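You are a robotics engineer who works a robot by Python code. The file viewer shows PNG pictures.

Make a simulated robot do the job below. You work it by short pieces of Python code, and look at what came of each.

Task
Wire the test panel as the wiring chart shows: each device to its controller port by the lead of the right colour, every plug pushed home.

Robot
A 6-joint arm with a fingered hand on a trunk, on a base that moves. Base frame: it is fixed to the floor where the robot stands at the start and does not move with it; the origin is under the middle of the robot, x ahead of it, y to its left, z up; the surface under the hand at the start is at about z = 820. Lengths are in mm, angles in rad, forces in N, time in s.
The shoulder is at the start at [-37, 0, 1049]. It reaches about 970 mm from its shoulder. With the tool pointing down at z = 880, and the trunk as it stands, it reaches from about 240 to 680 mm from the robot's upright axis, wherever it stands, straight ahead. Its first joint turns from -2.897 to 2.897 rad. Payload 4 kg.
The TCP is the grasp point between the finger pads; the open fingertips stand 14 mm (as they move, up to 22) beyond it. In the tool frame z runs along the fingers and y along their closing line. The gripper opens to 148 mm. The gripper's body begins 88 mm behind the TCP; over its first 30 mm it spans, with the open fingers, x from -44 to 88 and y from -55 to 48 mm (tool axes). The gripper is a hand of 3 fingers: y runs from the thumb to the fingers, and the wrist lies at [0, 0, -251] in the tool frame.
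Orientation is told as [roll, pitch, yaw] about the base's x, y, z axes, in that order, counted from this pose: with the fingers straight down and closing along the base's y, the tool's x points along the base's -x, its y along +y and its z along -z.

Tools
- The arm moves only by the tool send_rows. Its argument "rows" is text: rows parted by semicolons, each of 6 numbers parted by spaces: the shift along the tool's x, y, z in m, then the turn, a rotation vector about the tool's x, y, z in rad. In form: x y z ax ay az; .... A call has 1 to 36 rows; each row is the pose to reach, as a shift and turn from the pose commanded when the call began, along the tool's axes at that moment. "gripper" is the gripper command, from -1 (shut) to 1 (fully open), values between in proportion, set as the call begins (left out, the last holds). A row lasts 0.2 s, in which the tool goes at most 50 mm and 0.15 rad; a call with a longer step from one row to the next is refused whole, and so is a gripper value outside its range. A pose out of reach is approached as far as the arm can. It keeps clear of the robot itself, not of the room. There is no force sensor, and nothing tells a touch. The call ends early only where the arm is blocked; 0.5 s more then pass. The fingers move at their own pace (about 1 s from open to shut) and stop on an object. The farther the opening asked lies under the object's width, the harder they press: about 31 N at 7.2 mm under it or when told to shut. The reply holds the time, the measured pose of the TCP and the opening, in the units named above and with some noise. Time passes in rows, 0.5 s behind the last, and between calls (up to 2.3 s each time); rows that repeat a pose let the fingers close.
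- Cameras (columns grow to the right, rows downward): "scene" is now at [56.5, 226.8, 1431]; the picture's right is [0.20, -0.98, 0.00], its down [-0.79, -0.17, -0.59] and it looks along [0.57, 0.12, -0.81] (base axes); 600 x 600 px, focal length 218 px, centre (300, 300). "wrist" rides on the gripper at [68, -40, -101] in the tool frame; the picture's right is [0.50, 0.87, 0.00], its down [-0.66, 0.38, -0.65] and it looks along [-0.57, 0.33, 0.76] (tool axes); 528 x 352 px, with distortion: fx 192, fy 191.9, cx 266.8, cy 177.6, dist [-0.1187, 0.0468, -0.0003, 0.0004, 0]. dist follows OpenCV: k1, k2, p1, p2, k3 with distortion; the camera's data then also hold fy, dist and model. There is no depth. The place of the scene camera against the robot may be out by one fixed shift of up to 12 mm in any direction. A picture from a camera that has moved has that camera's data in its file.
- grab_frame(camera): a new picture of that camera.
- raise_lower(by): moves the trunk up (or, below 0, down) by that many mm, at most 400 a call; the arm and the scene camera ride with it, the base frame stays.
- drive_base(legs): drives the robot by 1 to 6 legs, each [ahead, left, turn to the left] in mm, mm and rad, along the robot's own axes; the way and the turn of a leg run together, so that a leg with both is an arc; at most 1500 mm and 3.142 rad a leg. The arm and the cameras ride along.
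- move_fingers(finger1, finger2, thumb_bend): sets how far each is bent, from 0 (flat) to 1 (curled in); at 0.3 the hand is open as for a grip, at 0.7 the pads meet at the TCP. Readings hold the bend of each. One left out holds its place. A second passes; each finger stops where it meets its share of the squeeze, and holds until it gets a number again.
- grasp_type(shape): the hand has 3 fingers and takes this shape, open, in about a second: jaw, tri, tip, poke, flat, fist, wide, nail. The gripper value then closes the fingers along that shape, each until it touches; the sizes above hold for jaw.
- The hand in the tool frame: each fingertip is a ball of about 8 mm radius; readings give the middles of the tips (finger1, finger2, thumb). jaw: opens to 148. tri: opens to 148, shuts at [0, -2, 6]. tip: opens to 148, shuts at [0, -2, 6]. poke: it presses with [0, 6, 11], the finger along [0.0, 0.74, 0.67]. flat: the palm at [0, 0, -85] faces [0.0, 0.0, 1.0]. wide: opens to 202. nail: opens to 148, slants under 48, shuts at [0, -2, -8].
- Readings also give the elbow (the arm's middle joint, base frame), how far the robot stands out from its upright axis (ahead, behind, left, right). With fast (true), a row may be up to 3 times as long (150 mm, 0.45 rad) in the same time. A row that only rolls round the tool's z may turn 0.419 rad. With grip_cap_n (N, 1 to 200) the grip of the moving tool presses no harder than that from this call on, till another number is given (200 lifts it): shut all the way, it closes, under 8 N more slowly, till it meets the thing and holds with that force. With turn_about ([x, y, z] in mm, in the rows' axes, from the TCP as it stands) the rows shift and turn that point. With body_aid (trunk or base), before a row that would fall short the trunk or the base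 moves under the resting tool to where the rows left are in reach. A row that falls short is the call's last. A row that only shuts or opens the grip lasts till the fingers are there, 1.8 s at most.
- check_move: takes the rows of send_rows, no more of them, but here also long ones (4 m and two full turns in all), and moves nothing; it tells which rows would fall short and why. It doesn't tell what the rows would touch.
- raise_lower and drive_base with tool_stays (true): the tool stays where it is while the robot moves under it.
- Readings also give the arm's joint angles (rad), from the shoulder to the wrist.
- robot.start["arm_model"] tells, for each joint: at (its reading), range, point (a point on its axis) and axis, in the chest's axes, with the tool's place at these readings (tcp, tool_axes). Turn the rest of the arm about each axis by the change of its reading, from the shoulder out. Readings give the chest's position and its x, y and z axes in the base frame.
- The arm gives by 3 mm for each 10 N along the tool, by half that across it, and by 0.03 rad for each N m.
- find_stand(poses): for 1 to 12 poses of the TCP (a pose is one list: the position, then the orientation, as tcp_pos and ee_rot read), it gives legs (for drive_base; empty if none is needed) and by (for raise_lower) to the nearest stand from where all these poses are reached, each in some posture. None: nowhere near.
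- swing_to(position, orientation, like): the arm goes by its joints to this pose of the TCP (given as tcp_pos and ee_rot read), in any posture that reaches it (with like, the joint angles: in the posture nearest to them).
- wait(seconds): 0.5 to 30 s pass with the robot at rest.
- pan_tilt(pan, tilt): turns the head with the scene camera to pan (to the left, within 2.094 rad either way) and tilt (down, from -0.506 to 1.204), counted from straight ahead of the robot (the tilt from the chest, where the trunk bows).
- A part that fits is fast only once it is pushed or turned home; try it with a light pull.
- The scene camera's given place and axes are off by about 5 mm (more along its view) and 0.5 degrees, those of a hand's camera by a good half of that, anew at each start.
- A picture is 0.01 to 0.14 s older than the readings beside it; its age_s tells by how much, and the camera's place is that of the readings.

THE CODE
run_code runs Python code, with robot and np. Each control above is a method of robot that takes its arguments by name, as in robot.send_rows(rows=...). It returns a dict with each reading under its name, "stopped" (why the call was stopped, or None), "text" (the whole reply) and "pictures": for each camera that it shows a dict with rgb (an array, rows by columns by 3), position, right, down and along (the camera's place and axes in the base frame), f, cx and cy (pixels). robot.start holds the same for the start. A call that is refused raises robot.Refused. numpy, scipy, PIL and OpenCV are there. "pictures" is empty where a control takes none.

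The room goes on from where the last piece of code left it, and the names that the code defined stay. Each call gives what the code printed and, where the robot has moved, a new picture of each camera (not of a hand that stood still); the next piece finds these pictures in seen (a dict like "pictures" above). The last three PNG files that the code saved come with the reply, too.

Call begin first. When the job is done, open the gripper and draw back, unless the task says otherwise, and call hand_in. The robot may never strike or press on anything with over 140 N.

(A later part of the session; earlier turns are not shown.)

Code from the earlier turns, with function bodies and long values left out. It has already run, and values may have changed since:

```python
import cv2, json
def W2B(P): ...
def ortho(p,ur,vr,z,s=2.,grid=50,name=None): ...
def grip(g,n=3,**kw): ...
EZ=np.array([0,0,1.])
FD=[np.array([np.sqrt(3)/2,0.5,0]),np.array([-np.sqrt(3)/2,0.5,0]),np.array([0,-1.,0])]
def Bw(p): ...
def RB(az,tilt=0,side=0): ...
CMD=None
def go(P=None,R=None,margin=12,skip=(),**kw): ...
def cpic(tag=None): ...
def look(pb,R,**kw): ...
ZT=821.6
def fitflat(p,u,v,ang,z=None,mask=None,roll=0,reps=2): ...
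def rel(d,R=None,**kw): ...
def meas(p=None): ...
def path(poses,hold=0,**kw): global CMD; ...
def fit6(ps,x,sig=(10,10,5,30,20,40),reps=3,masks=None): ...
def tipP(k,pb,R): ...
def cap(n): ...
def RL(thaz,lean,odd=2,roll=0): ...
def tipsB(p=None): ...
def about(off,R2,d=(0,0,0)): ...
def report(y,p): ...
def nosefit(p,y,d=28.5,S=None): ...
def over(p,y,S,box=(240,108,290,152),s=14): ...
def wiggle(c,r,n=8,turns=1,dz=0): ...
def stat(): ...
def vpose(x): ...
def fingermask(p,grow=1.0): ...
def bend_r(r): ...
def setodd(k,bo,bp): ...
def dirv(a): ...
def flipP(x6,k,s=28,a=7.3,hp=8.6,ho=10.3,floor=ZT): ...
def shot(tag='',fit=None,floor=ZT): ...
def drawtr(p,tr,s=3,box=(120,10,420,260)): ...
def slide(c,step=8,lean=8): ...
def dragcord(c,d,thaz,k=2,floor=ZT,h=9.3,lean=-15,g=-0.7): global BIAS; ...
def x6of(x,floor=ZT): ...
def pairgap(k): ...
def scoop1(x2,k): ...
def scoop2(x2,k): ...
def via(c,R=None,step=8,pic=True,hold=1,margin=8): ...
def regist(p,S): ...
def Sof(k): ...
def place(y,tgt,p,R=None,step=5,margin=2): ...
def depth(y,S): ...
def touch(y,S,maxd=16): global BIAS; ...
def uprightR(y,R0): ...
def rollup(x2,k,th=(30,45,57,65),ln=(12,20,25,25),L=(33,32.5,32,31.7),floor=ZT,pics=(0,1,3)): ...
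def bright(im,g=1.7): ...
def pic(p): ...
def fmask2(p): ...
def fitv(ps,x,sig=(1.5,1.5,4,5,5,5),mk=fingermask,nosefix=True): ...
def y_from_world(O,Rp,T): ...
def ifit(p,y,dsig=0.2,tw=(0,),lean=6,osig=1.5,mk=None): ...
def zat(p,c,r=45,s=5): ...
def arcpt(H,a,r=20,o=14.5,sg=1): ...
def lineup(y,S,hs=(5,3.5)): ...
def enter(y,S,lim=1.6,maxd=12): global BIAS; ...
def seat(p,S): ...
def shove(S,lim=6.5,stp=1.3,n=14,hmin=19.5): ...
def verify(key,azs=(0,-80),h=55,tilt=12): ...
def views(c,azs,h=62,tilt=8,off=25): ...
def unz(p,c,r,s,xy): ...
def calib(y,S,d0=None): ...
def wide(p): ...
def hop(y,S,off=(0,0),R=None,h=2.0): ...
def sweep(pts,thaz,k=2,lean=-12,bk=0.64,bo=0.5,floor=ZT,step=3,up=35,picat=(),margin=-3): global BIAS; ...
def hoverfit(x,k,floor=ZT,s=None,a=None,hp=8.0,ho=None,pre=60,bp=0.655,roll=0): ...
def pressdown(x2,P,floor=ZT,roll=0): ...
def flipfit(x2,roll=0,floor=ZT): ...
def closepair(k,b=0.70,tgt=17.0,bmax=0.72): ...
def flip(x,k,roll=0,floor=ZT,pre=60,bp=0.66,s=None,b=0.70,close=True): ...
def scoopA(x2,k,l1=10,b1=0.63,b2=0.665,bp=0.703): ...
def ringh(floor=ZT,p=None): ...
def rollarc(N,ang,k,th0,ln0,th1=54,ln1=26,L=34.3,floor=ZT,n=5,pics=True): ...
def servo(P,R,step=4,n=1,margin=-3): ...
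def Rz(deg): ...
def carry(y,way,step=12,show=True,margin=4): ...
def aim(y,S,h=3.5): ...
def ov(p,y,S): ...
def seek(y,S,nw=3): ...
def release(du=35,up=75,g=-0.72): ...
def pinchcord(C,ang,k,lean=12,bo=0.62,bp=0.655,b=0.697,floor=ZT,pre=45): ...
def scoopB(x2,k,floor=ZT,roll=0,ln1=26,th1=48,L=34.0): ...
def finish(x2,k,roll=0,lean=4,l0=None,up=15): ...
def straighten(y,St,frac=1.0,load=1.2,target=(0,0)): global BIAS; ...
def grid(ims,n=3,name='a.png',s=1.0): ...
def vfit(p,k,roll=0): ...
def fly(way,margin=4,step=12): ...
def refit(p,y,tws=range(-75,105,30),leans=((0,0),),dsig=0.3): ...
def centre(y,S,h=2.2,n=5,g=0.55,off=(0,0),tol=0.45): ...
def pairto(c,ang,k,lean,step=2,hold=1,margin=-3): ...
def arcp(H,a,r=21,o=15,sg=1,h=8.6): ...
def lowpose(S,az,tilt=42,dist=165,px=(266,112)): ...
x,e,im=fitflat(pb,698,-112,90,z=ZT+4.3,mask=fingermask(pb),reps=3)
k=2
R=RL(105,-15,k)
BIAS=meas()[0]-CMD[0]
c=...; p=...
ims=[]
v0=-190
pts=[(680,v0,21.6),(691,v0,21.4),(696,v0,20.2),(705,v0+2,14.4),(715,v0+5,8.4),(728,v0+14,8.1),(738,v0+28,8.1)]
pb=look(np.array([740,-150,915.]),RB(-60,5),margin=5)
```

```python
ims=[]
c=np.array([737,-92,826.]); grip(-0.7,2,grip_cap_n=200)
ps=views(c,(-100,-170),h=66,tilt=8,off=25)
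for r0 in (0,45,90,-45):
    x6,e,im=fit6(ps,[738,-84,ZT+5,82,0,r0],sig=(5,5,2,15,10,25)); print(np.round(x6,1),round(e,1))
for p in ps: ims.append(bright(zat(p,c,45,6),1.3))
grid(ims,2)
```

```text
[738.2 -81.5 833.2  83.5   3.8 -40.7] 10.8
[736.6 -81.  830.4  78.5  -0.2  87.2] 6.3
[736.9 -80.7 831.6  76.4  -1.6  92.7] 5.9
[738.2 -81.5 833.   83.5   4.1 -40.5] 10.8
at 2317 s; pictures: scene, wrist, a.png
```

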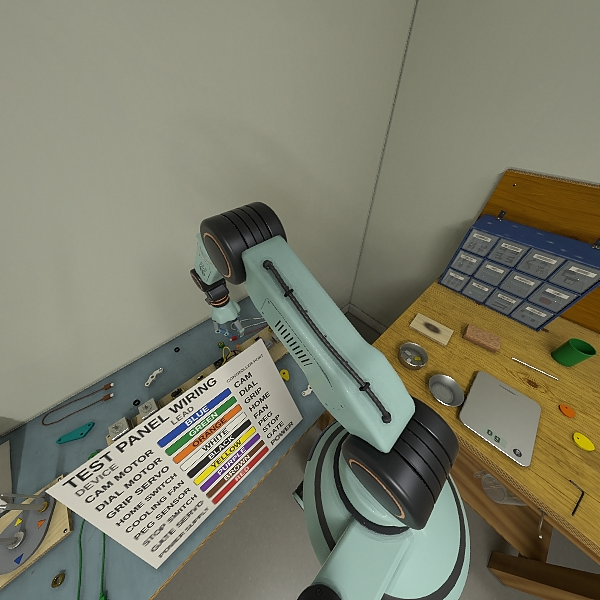

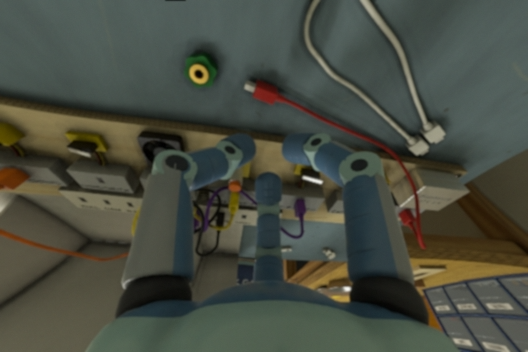

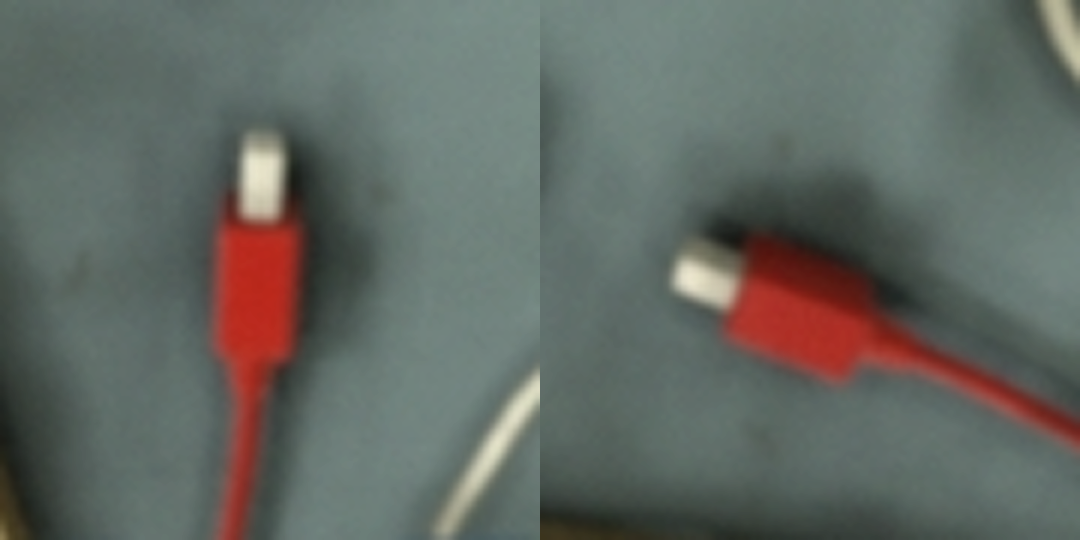

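```python
ims=[]
pts=[(718,-88,14.0),(724,-89,14.0),(731,-90.5,14.0),(737,-91.5,14.5)]
sweep(pts,95,k=2,lean=-18,bk=0.64,bo=0.6,picat=(2,3),step=2)
grip(-0.7,2,grip_cap_n=200); c=np.array([745,-92,826.])
ps=views(c,(-130,),h=66,tilt=8,off=25); ims.append(bright(ortho(ps[0],(690,810),(-150,-30),826,s=4,grid=20),1.3))
grid(ims,4)
```

```text
tip [718.4 -87.7  14.8]
tip [730.4 -90.3  14.6]
tip [736.3 -90.9  15. ]
at 2329 s; pictures: scene, wrist, a.png
```

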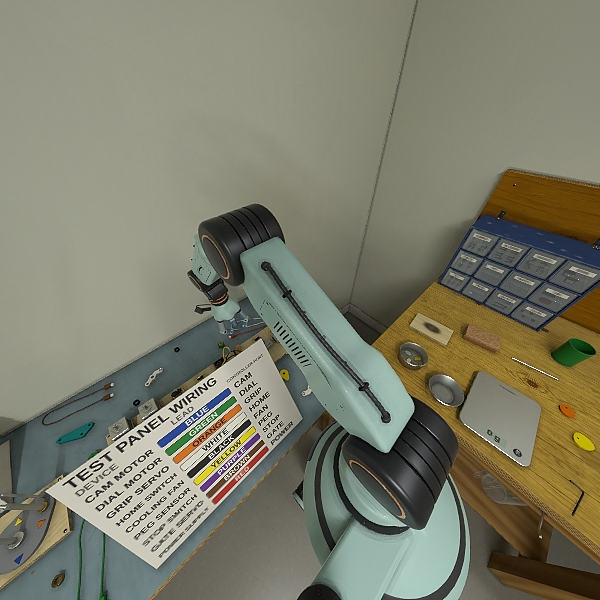

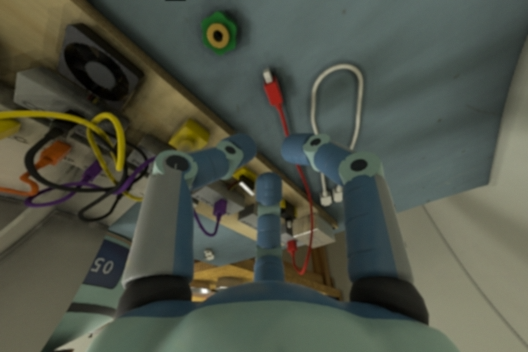

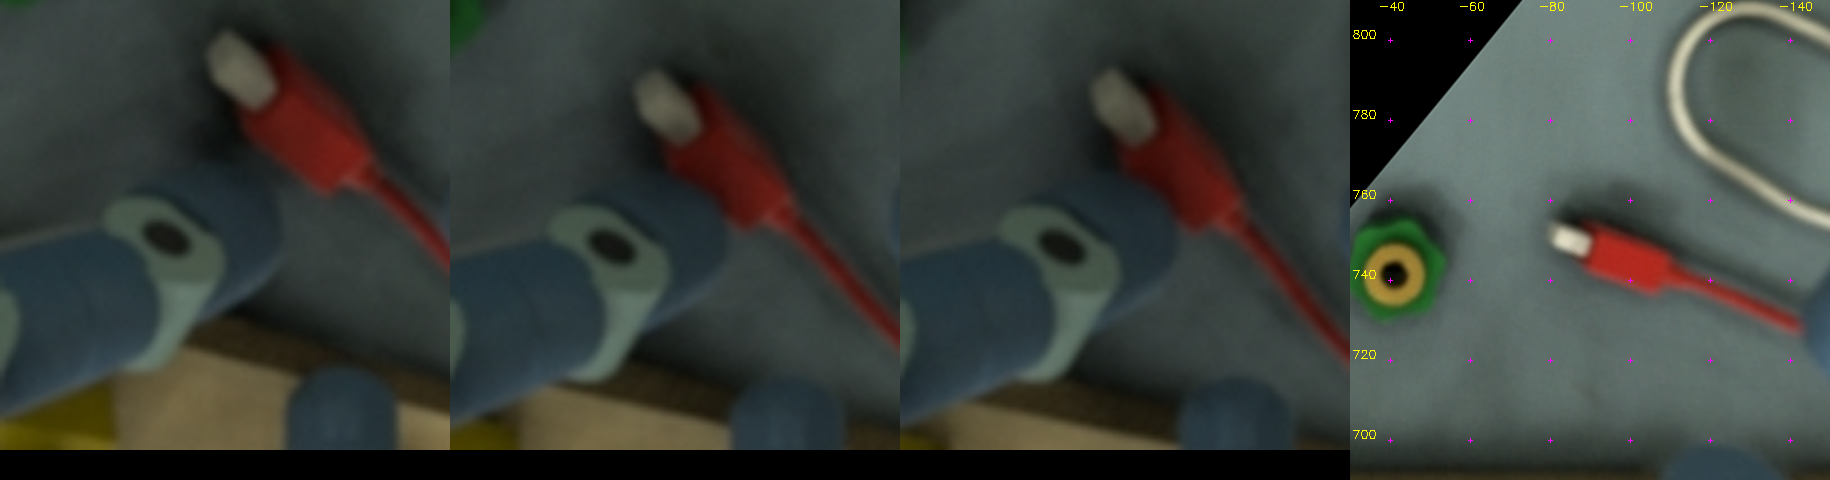

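```python
ims=[]
x,e,im=fitflat(ps[0],748,-89,74,z=ZT+6.9,mask=fingermask(ps[0]),reps=3,roll=90); print(x,e)
d=dirv(x[2])[:2]; n=np.array([d[1],-d[0]]); c=x[:2]-d*9
pts=[[*(c+n*a),h] for a,h in [(18,11.5),(13,11.5),(11,12.8),(9,14.3),(6,16),(2,17),(-3,17)]]
sweep(pts,40,k=2,lean=-18,bk=0.64,bo=0.6,picat=(3,6),step=2)
grip(-0.7,2,grip_cap_n=200); c=np.array([740,-95,826.])
ps=views(c,(-130,),h=66,tilt=8,off=25); ims.append(bright(ortho(ps[0],(690,810),(-150,-30),826,s=4,grid=20),1.3))
grid(ims,4)
```

```text
[749.6 -87.3  71.6] 5.0211117620014765
tip [ 764.3 -102.    12.5]
tip [755.7 -99.2  14.7]
tip [744.1 -94.7  17.9]
at 2344 s; pictures: scene, wrist, a.png
```

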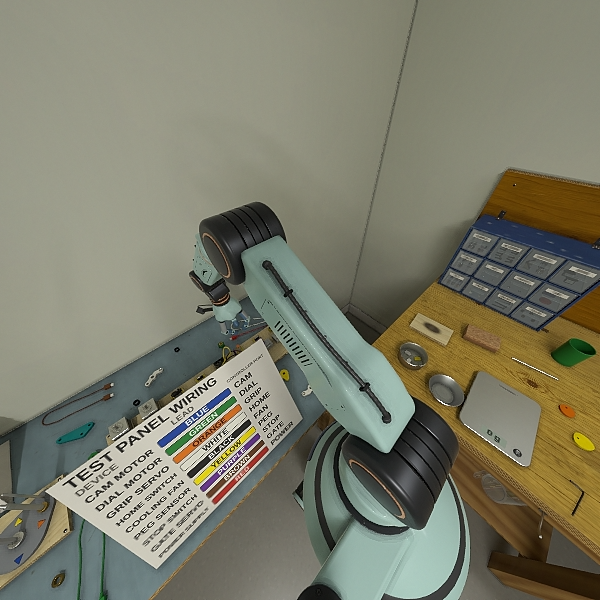

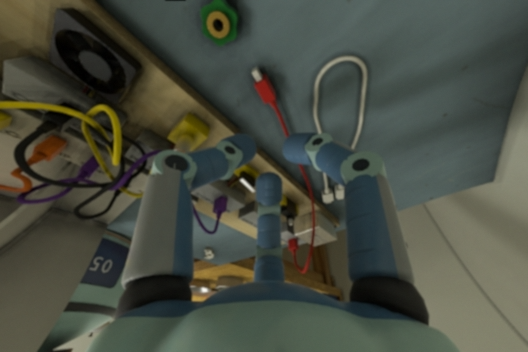

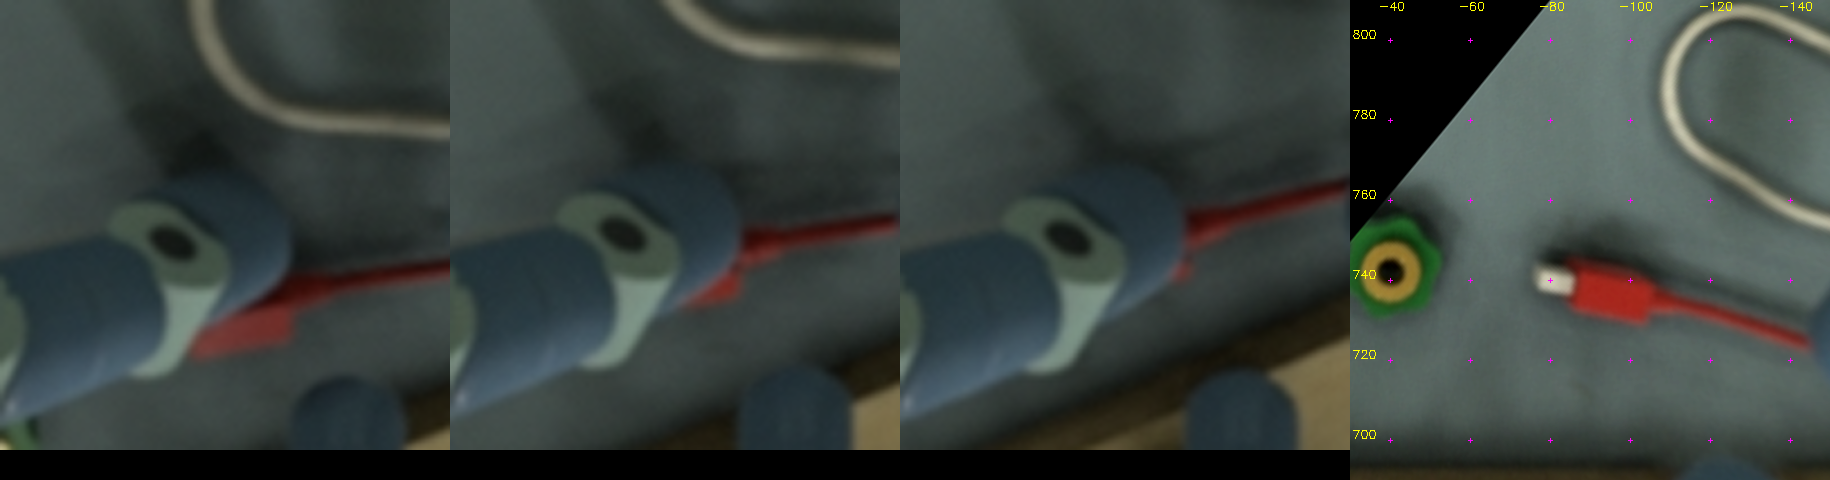

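```python
ims=[]; k=2
x,e,im=fitflat(ps[0],740,-85,80,z=ZT+6.9,mask=fingermask(ps[0]),reps=3,roll=90); print(x,e)
x2=flip(x,k,roll=90,b=0.70,s=26.5,pre=50)
grid([bright(i,1.3) for i in ims],3)
```

```text
[740.3 -83.8  79.3] 4.450561157968528
fit [740.4 -82.9  79.7] 4.9
resid [ 0.1  0.1 -4.9]
down [ 7.9  8.2 16.1] [0.66, 0.66, 0.56] 
pair gap 17.6 [10.2  9.1 17.6] [0.69, 0.68, 0.56]
at 2352 s; pictures: scene, wrist, a.png
```

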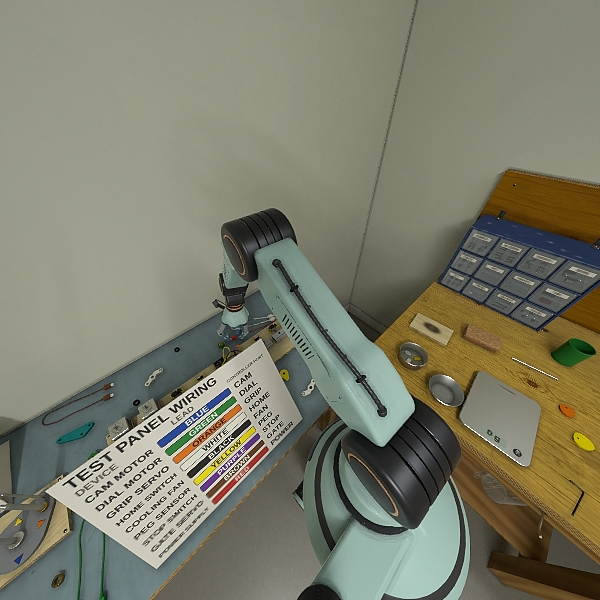

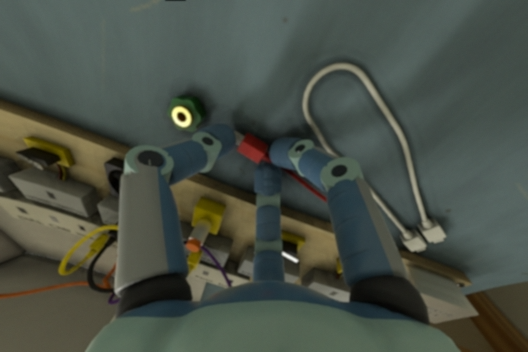

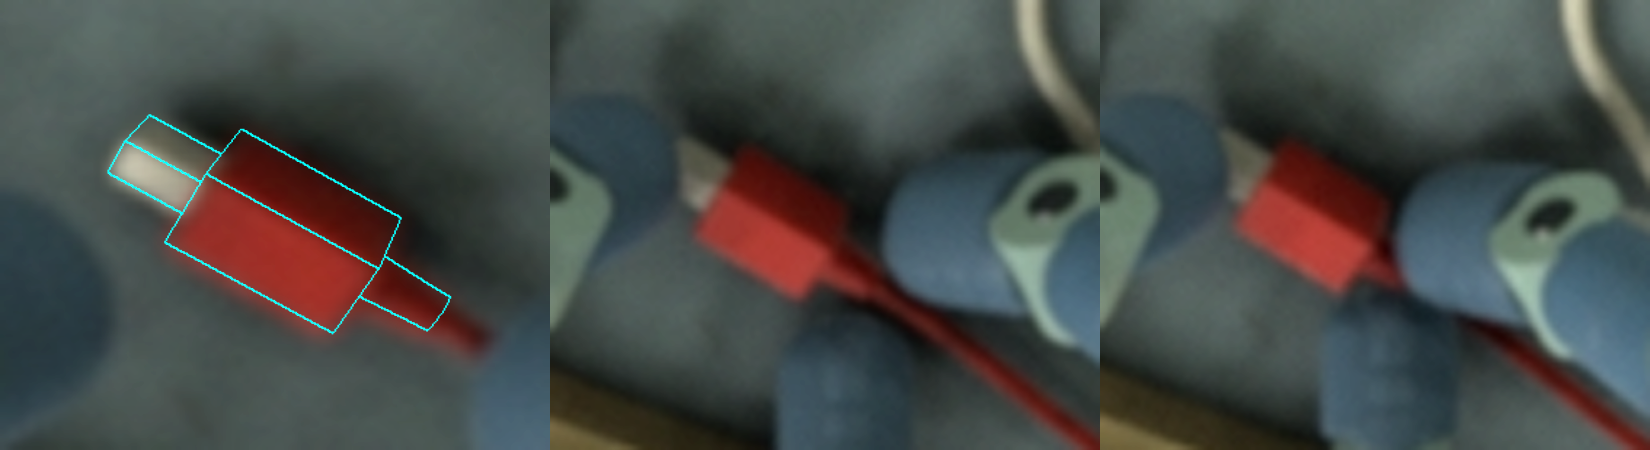

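```python
p=cpic(); print(np.round(tipsB(p),1))
print(np.round(fit6([p],[*x2[:2],ZT+6.9,x2[2],8,90],sig=(4,4,.3,5,15,10),reps=3)[0],1))
ims=[]
setodd(k,None,0.655); rel([0,0,14],step=3,hold=2,show=False); p=shot('up')
x,e,im=fitflat(p,*x2,z=ZT+6.9,mask=fingermask(p),reps=3,roll=90); print(x,e); ims.append(cv2.resize(im[:,:im.shape[1]//2],(550,450)))
grid([bright(i,1.3) for i in ims],3)
```

```text
[[ 744.  -112.7  831.8]
 [ 726.7 -109.1  830.7]
 [ 742.3  -74.   839.2]]
[740.2 -84.6 828.4  77.1  -2.1  92. ]
up [22.6 21.1 29.8] [0.65, 0.65, 0.56] 
[739.5 -86.5  77.5] 4.430112984380055
at 2355 s; pictures: scene, wrist, a.png
```

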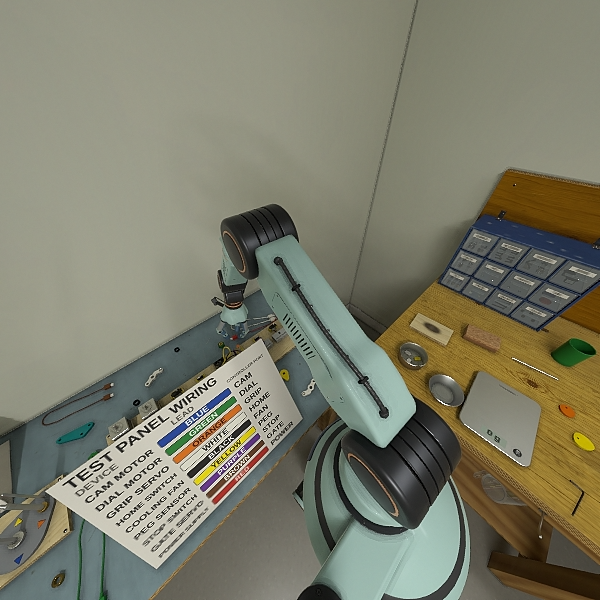

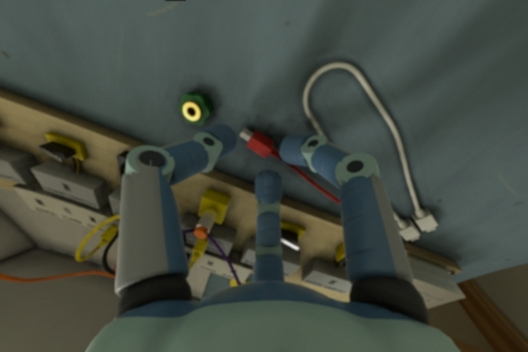

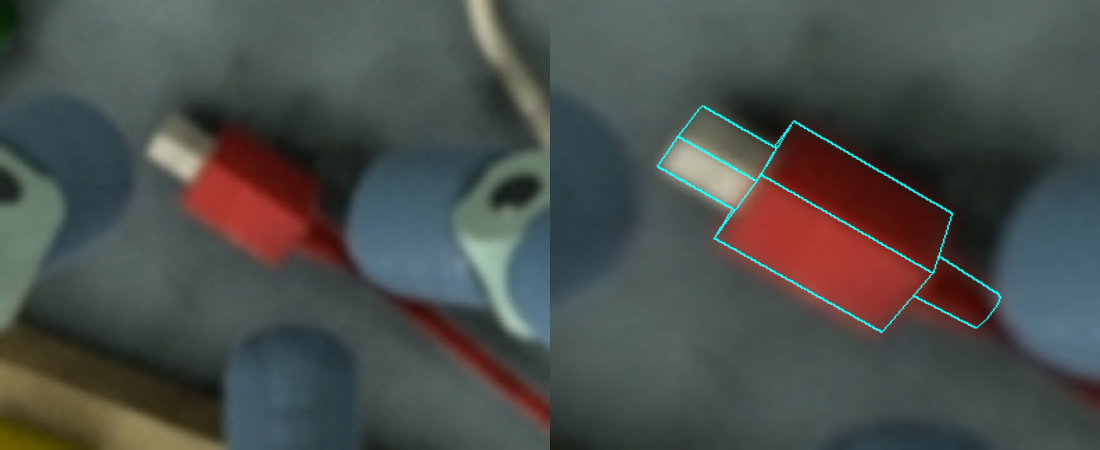

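```python
ims=[]
def flipN(x,k,floor=ZT,s=26.5,fw=6.5,a0=6.2,h0=18.6,h1=15.0,bp=0.66,pre=0):
    x2,P=hoverfit(x,k,floor,roll=90,a=a0,ho=h1,hp=8.4,s=s+fw,pre=pre,bp=bp)
    dn=Bw(dirv(x2[2])); R=CMD[1]; cap(10)
    p=cpic(); T=tipsB(p); e=np.array([*x2[:2],floor])+dirv(x2[2])*a0+[0,0,h0]-T[k]; print('odd err',np.round(e,1)); e[:2]*=0.7
    P0=CMD[0]+Bw(e); dh=h0-h1
    path([(P0+[0,0,1],R),(P0,R)],hold=1); p=shot('touch'); print('a %.1f'%((tipsB(p)[k,:2]-x2[:2])@dirv(x2[2])[:2]))
    path([(P0+dn*fw*f-np.array([0,0,dh*g]),R) for f,g in [(.2,.2),(.4,.38),(.6,.58),(.8,.8),(1,1)]],hold=1); p=shot('down'); print('a %.1f'%((tipsB(p)[k,:2]-x2[:2])@dirv(x2[2])[:2]))
    x6=fit6([p],[*x2[:2],floor+6.5,x2[2],12,90],sig=(4,4,.3,5,15,10),reps=3)[0]; print(np.round(x6,1))
    return x2,x6
x2,x6=flipN(x,k)
grid([bright(i,1.3) for i in ims],3)
```

```text
fit [738.7 -85.8  77.6] 5.1
odd err [-0.1  0.  -2.2]
touch [11.4 11.  18.3] [0.66, 0.66, 0.55] 
a 6.4
down [ 9.   8.6 15.8] [0.66, 0.66, 0.55] 
a 12.9
[738.  -86.3 828.1  73.4  -5.   93.2]
at 2361 s; pictures: scene, wrist, a.png
```

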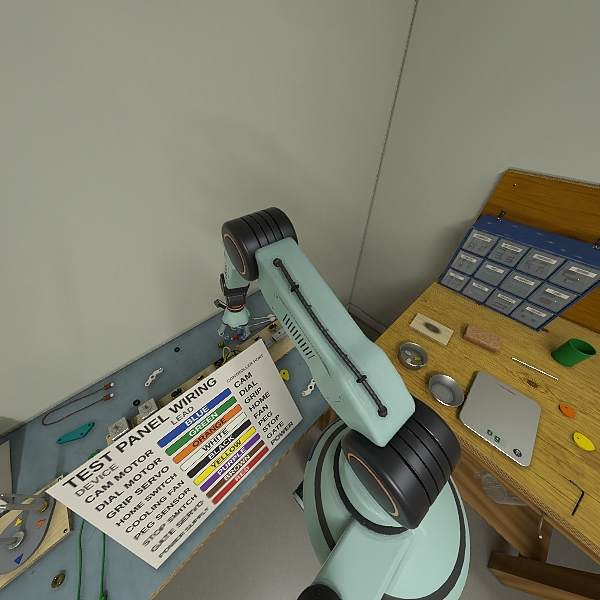

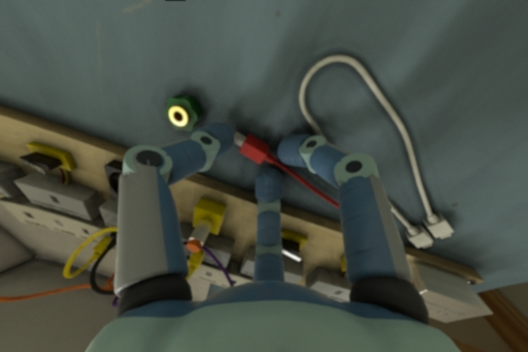

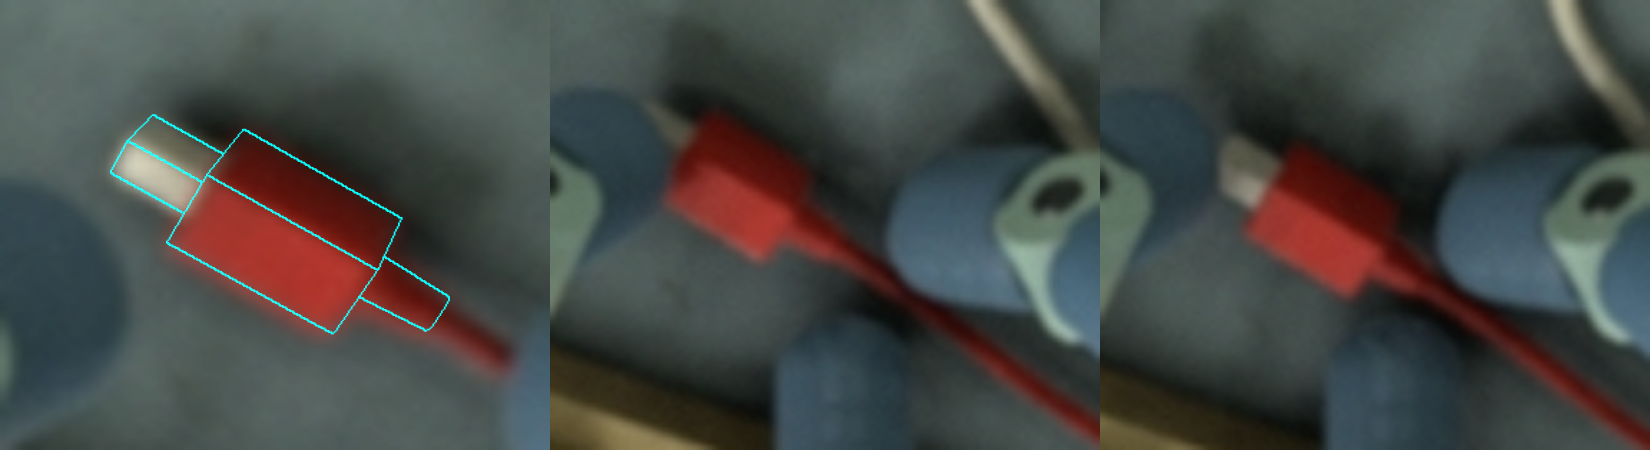

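```python
ims=[]
rel([0,0,9],step=3,hold=1,show=False)
x2,P=hoverfit(x6[[0,1,3]],k,ZT,roll=90,a=6.0,ho=14.2,hp=8.4,s=30.5,pre=0,bp=0.66)
dn=Bw(dirv(x2[2])); R=CMD[1]; cap(10)
def oddah(p): 
    T=tipsB(p)[k]; d=dirv(x2[2])[:2]; return np.round([(T[:2]-x2[:2])@d,(T[:2]-x2[:2])@[-d[1],d[0]],T[2]-ZT],1)
p=cpic(); print(oddah(p)); T=tipsB(p); e=np.array([*x2[:2],ZT])+dirv(x2[2])*5.5+[0,0,18.5]-T[k]; e[:2]*=0.7
P0=CMD[0]+Bw(e)
for f,g in [(0,0),(1,1.8),(2.5,3.3),(4,4.3)]:
    path([(P0+dn*f-np.array([0,0,g]),R)],hold=1); p=shot('s'); print(oddah(p),np.round(fit6([p],[*x2[:2],ZT+6.5,x2[2],10,90],sig=(4,4,.3,5,15,10),reps=2)[0],1))
grid([bright(i,1.3) for i in ims],3)
```

```text
fit [738.8 -86.   77.4] 4.5
[ 5.3 -0.3 20.4]
s [11.5 11.8 17.9] [0.66, 0.66, 0.57] 
[ 5.4 -0.9 17.9] [738.3 -87.7 828.   62.1 -23.1  94. ]
s [ 9.7 10.  16.1] [0.66, 0.66, 0.57] 
[ 6.8 -0.2 16.1] [738.  -87.1 828.   64.6 -17.2  92.1]
s [ 9.6  9.7 16.1] [0.66, 0.66, 0.58] 
[ 7.8 -0.  16.1] [738.2 -85.6 828.1  73.3  -1.9  92.1]
s [ 9.   9.2 14.3] [0.66, 0.66, 0.59] 
[ 7.7  0.7 14.3] [737.6 -85.6 828.1  75.2   3.3  90.8]
at 2369 s; pictures: scene, wrist, a.png
```

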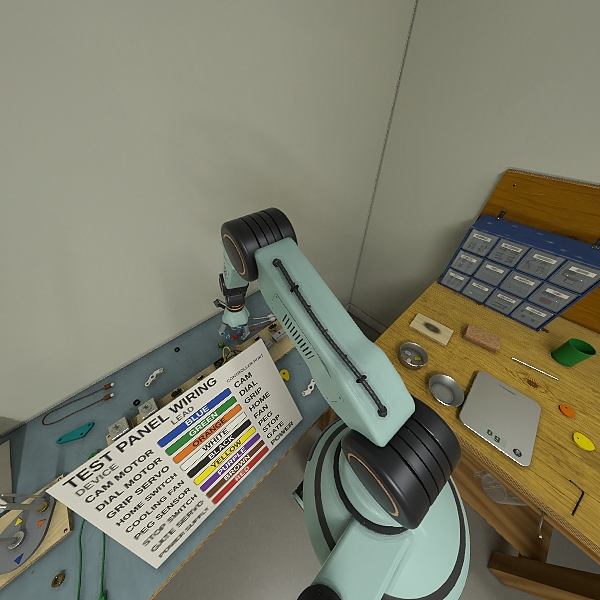

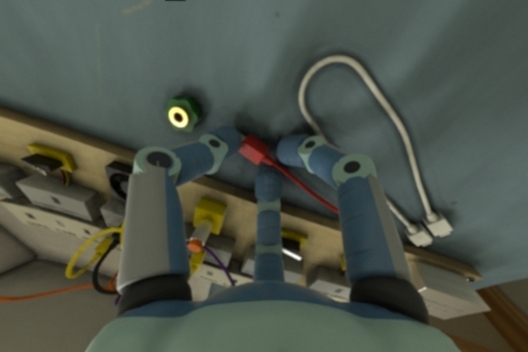

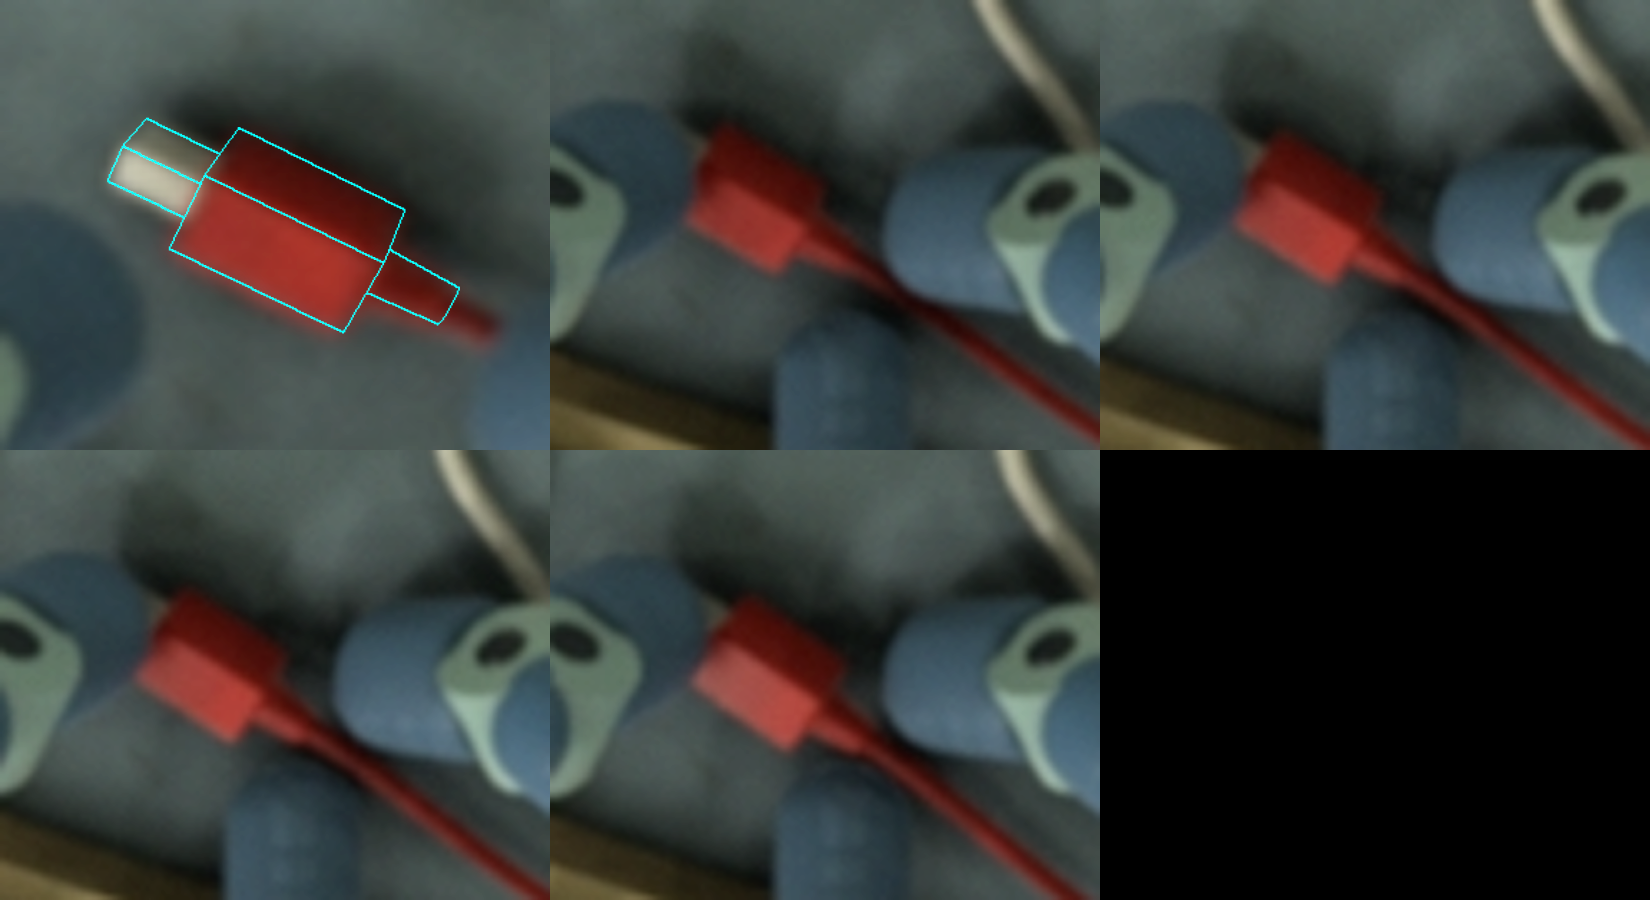

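```python
ims=[]
for f,g in [(5.5,5.0),(7,5.4)]:
    path([(P0+dn*f-np.array([0,0,g]),R)],hold=1); p=shot('s'); print(oddah(p))
setodd(k,None,0.70); shot('pair gap %s'%pairgap(k))
grid([bright(i,1.3) for i in ims],3)
```

```text
s [ 7.4  8.7 14.6] [0.66, 0.66, 0.57] 
[12.1  1.1 14.6]
s [ 8.3  7.6 14.9] [0.66, 0.66, 0.56] 
[11.3 -0.4 14.9]
pair gap 19.3 [ 8.5  7.4 15.7] [0.68, 0.67, 0.57]
at 2373 s; pictures: scene, wrist, a.png
```

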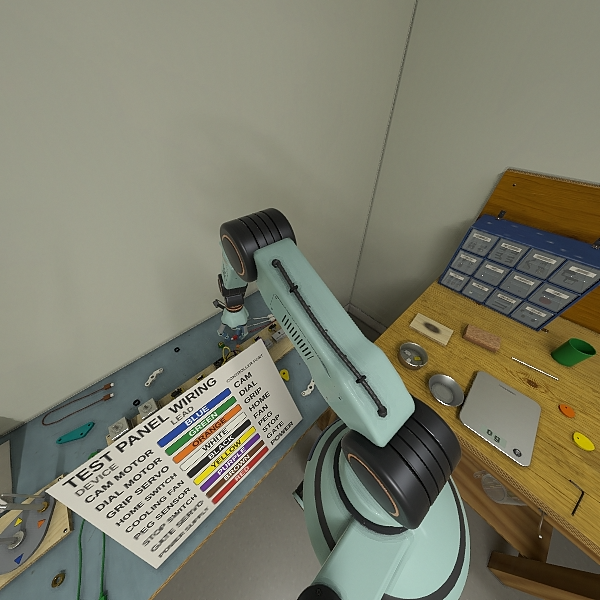

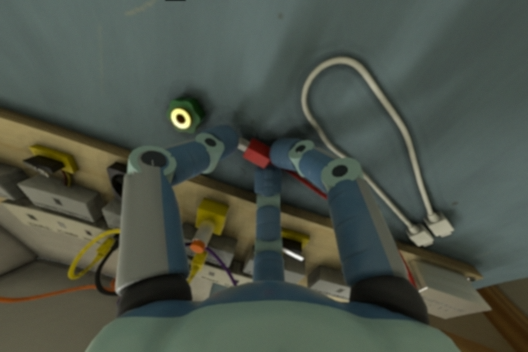

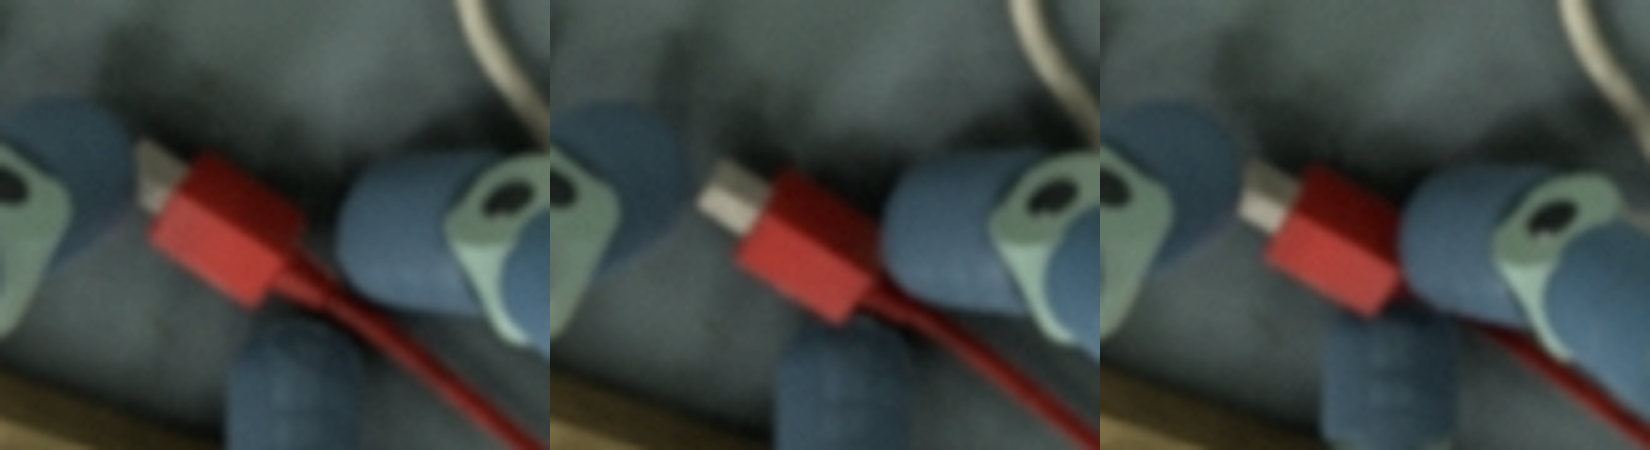

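```python
ims=[]
setodd(k,None,0.655); rel([0,0,12],step=3,hold=2,show=False); p=cpic()
x,e,im=fitflat(p,738,-89,77,z=ZT+6.9,mask=fingermask(p),reps=3,roll=90); print(x,e)
x2,P=hoverfit(x,k,ZT,roll=90,a=5.5,ho=13.8,hp=8.2,s=30,pre=0,bp=0.662)
dn=Bw(dirv(x2[2])); R=CMD[1]; cap(10)
p=cpic(); print(oddah(p)); T=tipsB(p); e=np.array([*x2[:2],ZT])+dirv(x2[2])*5.3+[0,0,18.5]-T[k]; e[:2]*=0.7
P0=CMD[0]+Bw(e)
for f,g in [(0,0),(1,1.8),(2.2,3.5),(3.4,5.0)]:
    path([(P0+dn*f-np.array([0,0,g]),R)],hold=1); p=shot('s'); print(oddah(p))
grid([bright(i,1.3) for i in ims],3)
```

```text
[739.5 -89.3  75.1] 4.050867853235869
fit [739.3 -89.1  75.5] 4.6
[ 6.1  0.2 20.1]
s [11.6 11.6 17.4] [0.66, 0.66, 0.57] 
[ 5.5  0.1 17.4]
s [10.   9.9 15.8] [0.66, 0.66, 0.57] 
[ 7.  -0.2 15.8]
s [ 8.4  8.3 14.3] [0.66, 0.66, 0.57] 
[ 7.4  0.3 14.3]
s [ 8.   8.1 13.9] [0.66, 0.66, 0.57] 
[ 8.8 -0.2 13.9]
at 2382 s; pictures: scene, wrist, a.png
```

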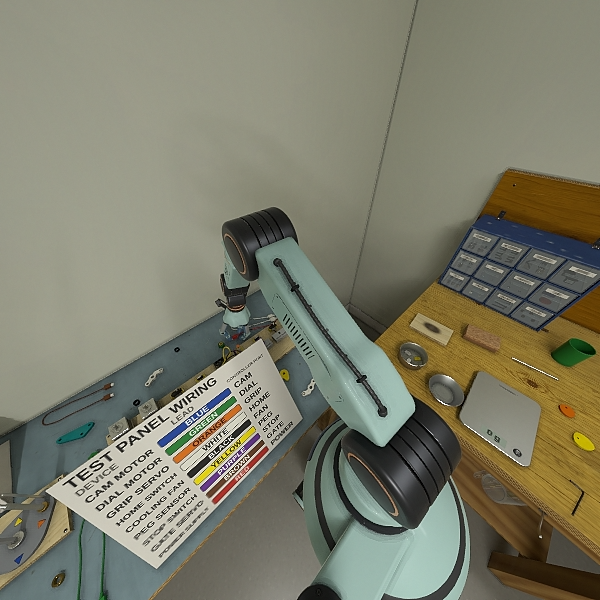

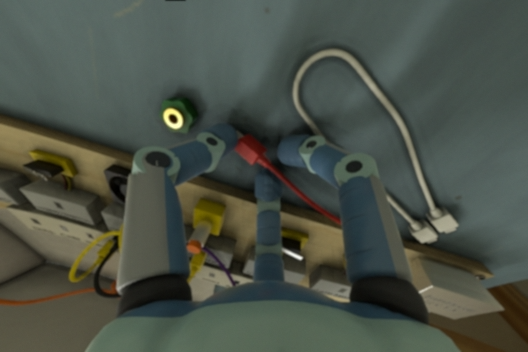

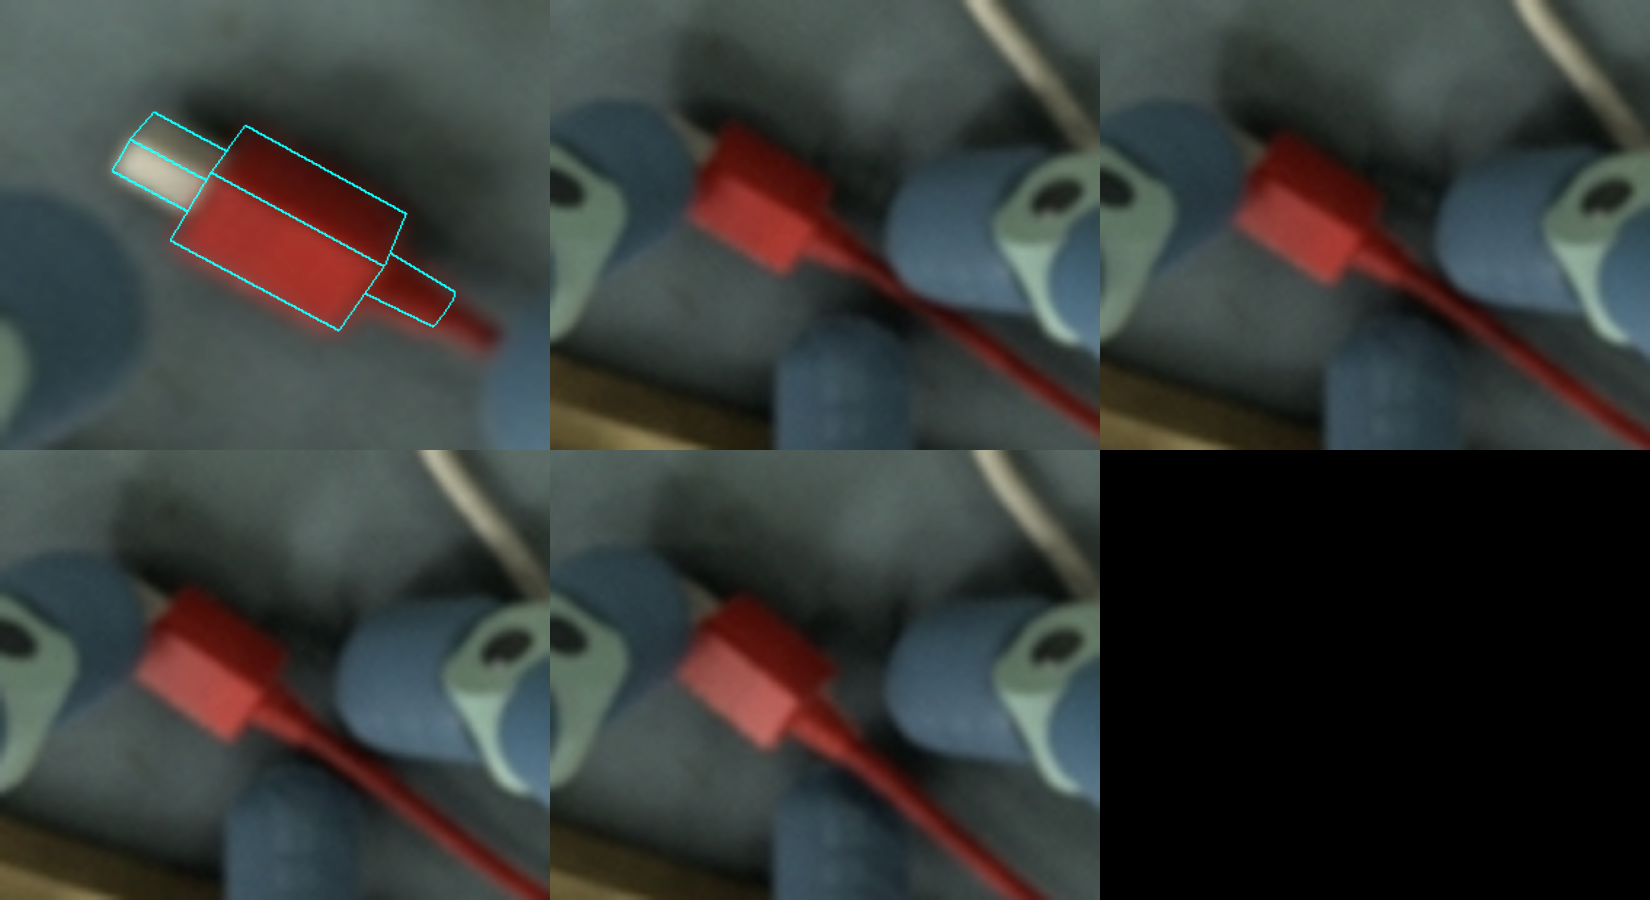

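```python
ims=[]
setodd(k,None,0.70); p=shot('pair gap %s'%pairgap(k)); print(np.round(tipsB(p),1))
x6=fit6([p],[*x2[:2],ZT+6.5,x2[2],18,90],sig=(4,4,.3,5,10,10),reps=2)[0]; print(np.round(x6,1))
grid([bright(i,1.3) for i in ims],3)
```

```text
pair gap 16.5 [ 7.2  8.3 15.6] [0.71, 0.68, 0.55] 
[[ 738.1 -113.6  828.8]
 [ 721.6 -112.8  829.9]
 [ 741.8  -77.   837.2]]
[738.6 -90.3 827.8  76.3  25.4 119.5]
at 2384 s; pictures: scene, wrist, a.png
```

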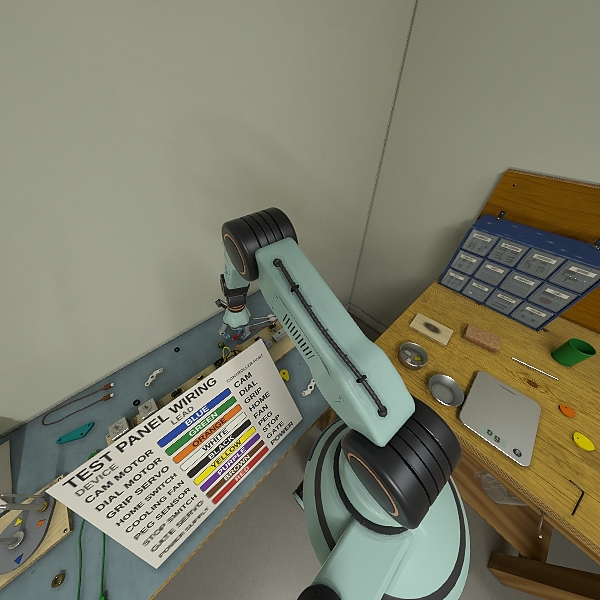

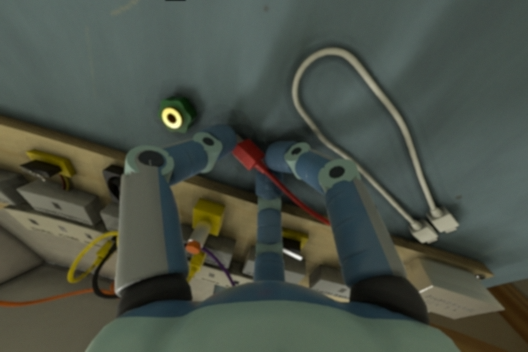

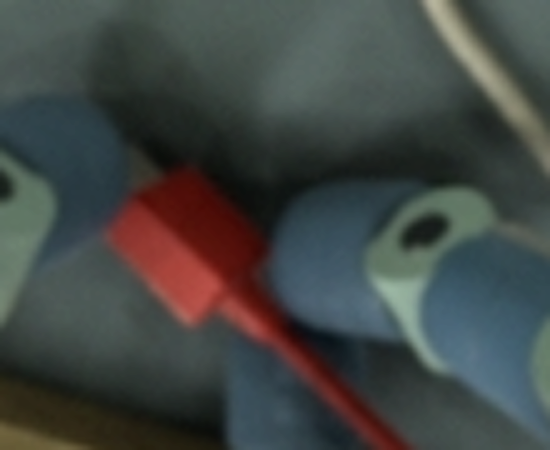

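```python
ims=[]; m=-FD[k]*4.7+EZ*6
N=x6[:2]+dirv(x2[2])[:2]*9.5
rollarc(N,x2[2],k,15,9,th1=45,ln1=30,L=33.5,pics=True)
go(*about(m,RL(x2[2],44,k),(0,0,2)),astep=0.05,step=4,hold=1,show=False,margin=3); p=shot('lean'); wide(p)
y=vfit(p,k,90)
grid([bright(i,1.3) for i in ims],3)
```

```text
mid gap 16.6 [16.6 16.3 31.4] [0.7, 0.68, 0.57] 
top gap 14.9 [22.7 20.9 41.5] [0.7, 0.69, 0.57] 
lean [25.6 23.2 51. ] [0.7, 0.69, 0.57] 
(np.float64(4.3), [0.2, -2.4, 34.4, 10.4, -8.3, 28.3])
(np.float64(7.1), [10.1, -0.1, 24.1, 21.2, -79.3, 174.4])
(np.float64(7.5), [9.7, 1.0, 25.1, 20.9, -79.2, 89.9])
(array([753.2, -69.1, 826.3]), 'lean u,v', array([21.2, 40.7]), 'yaw', np.float64(-39.4))
at 2389 s; pictures: scene, wrist, a.png
```

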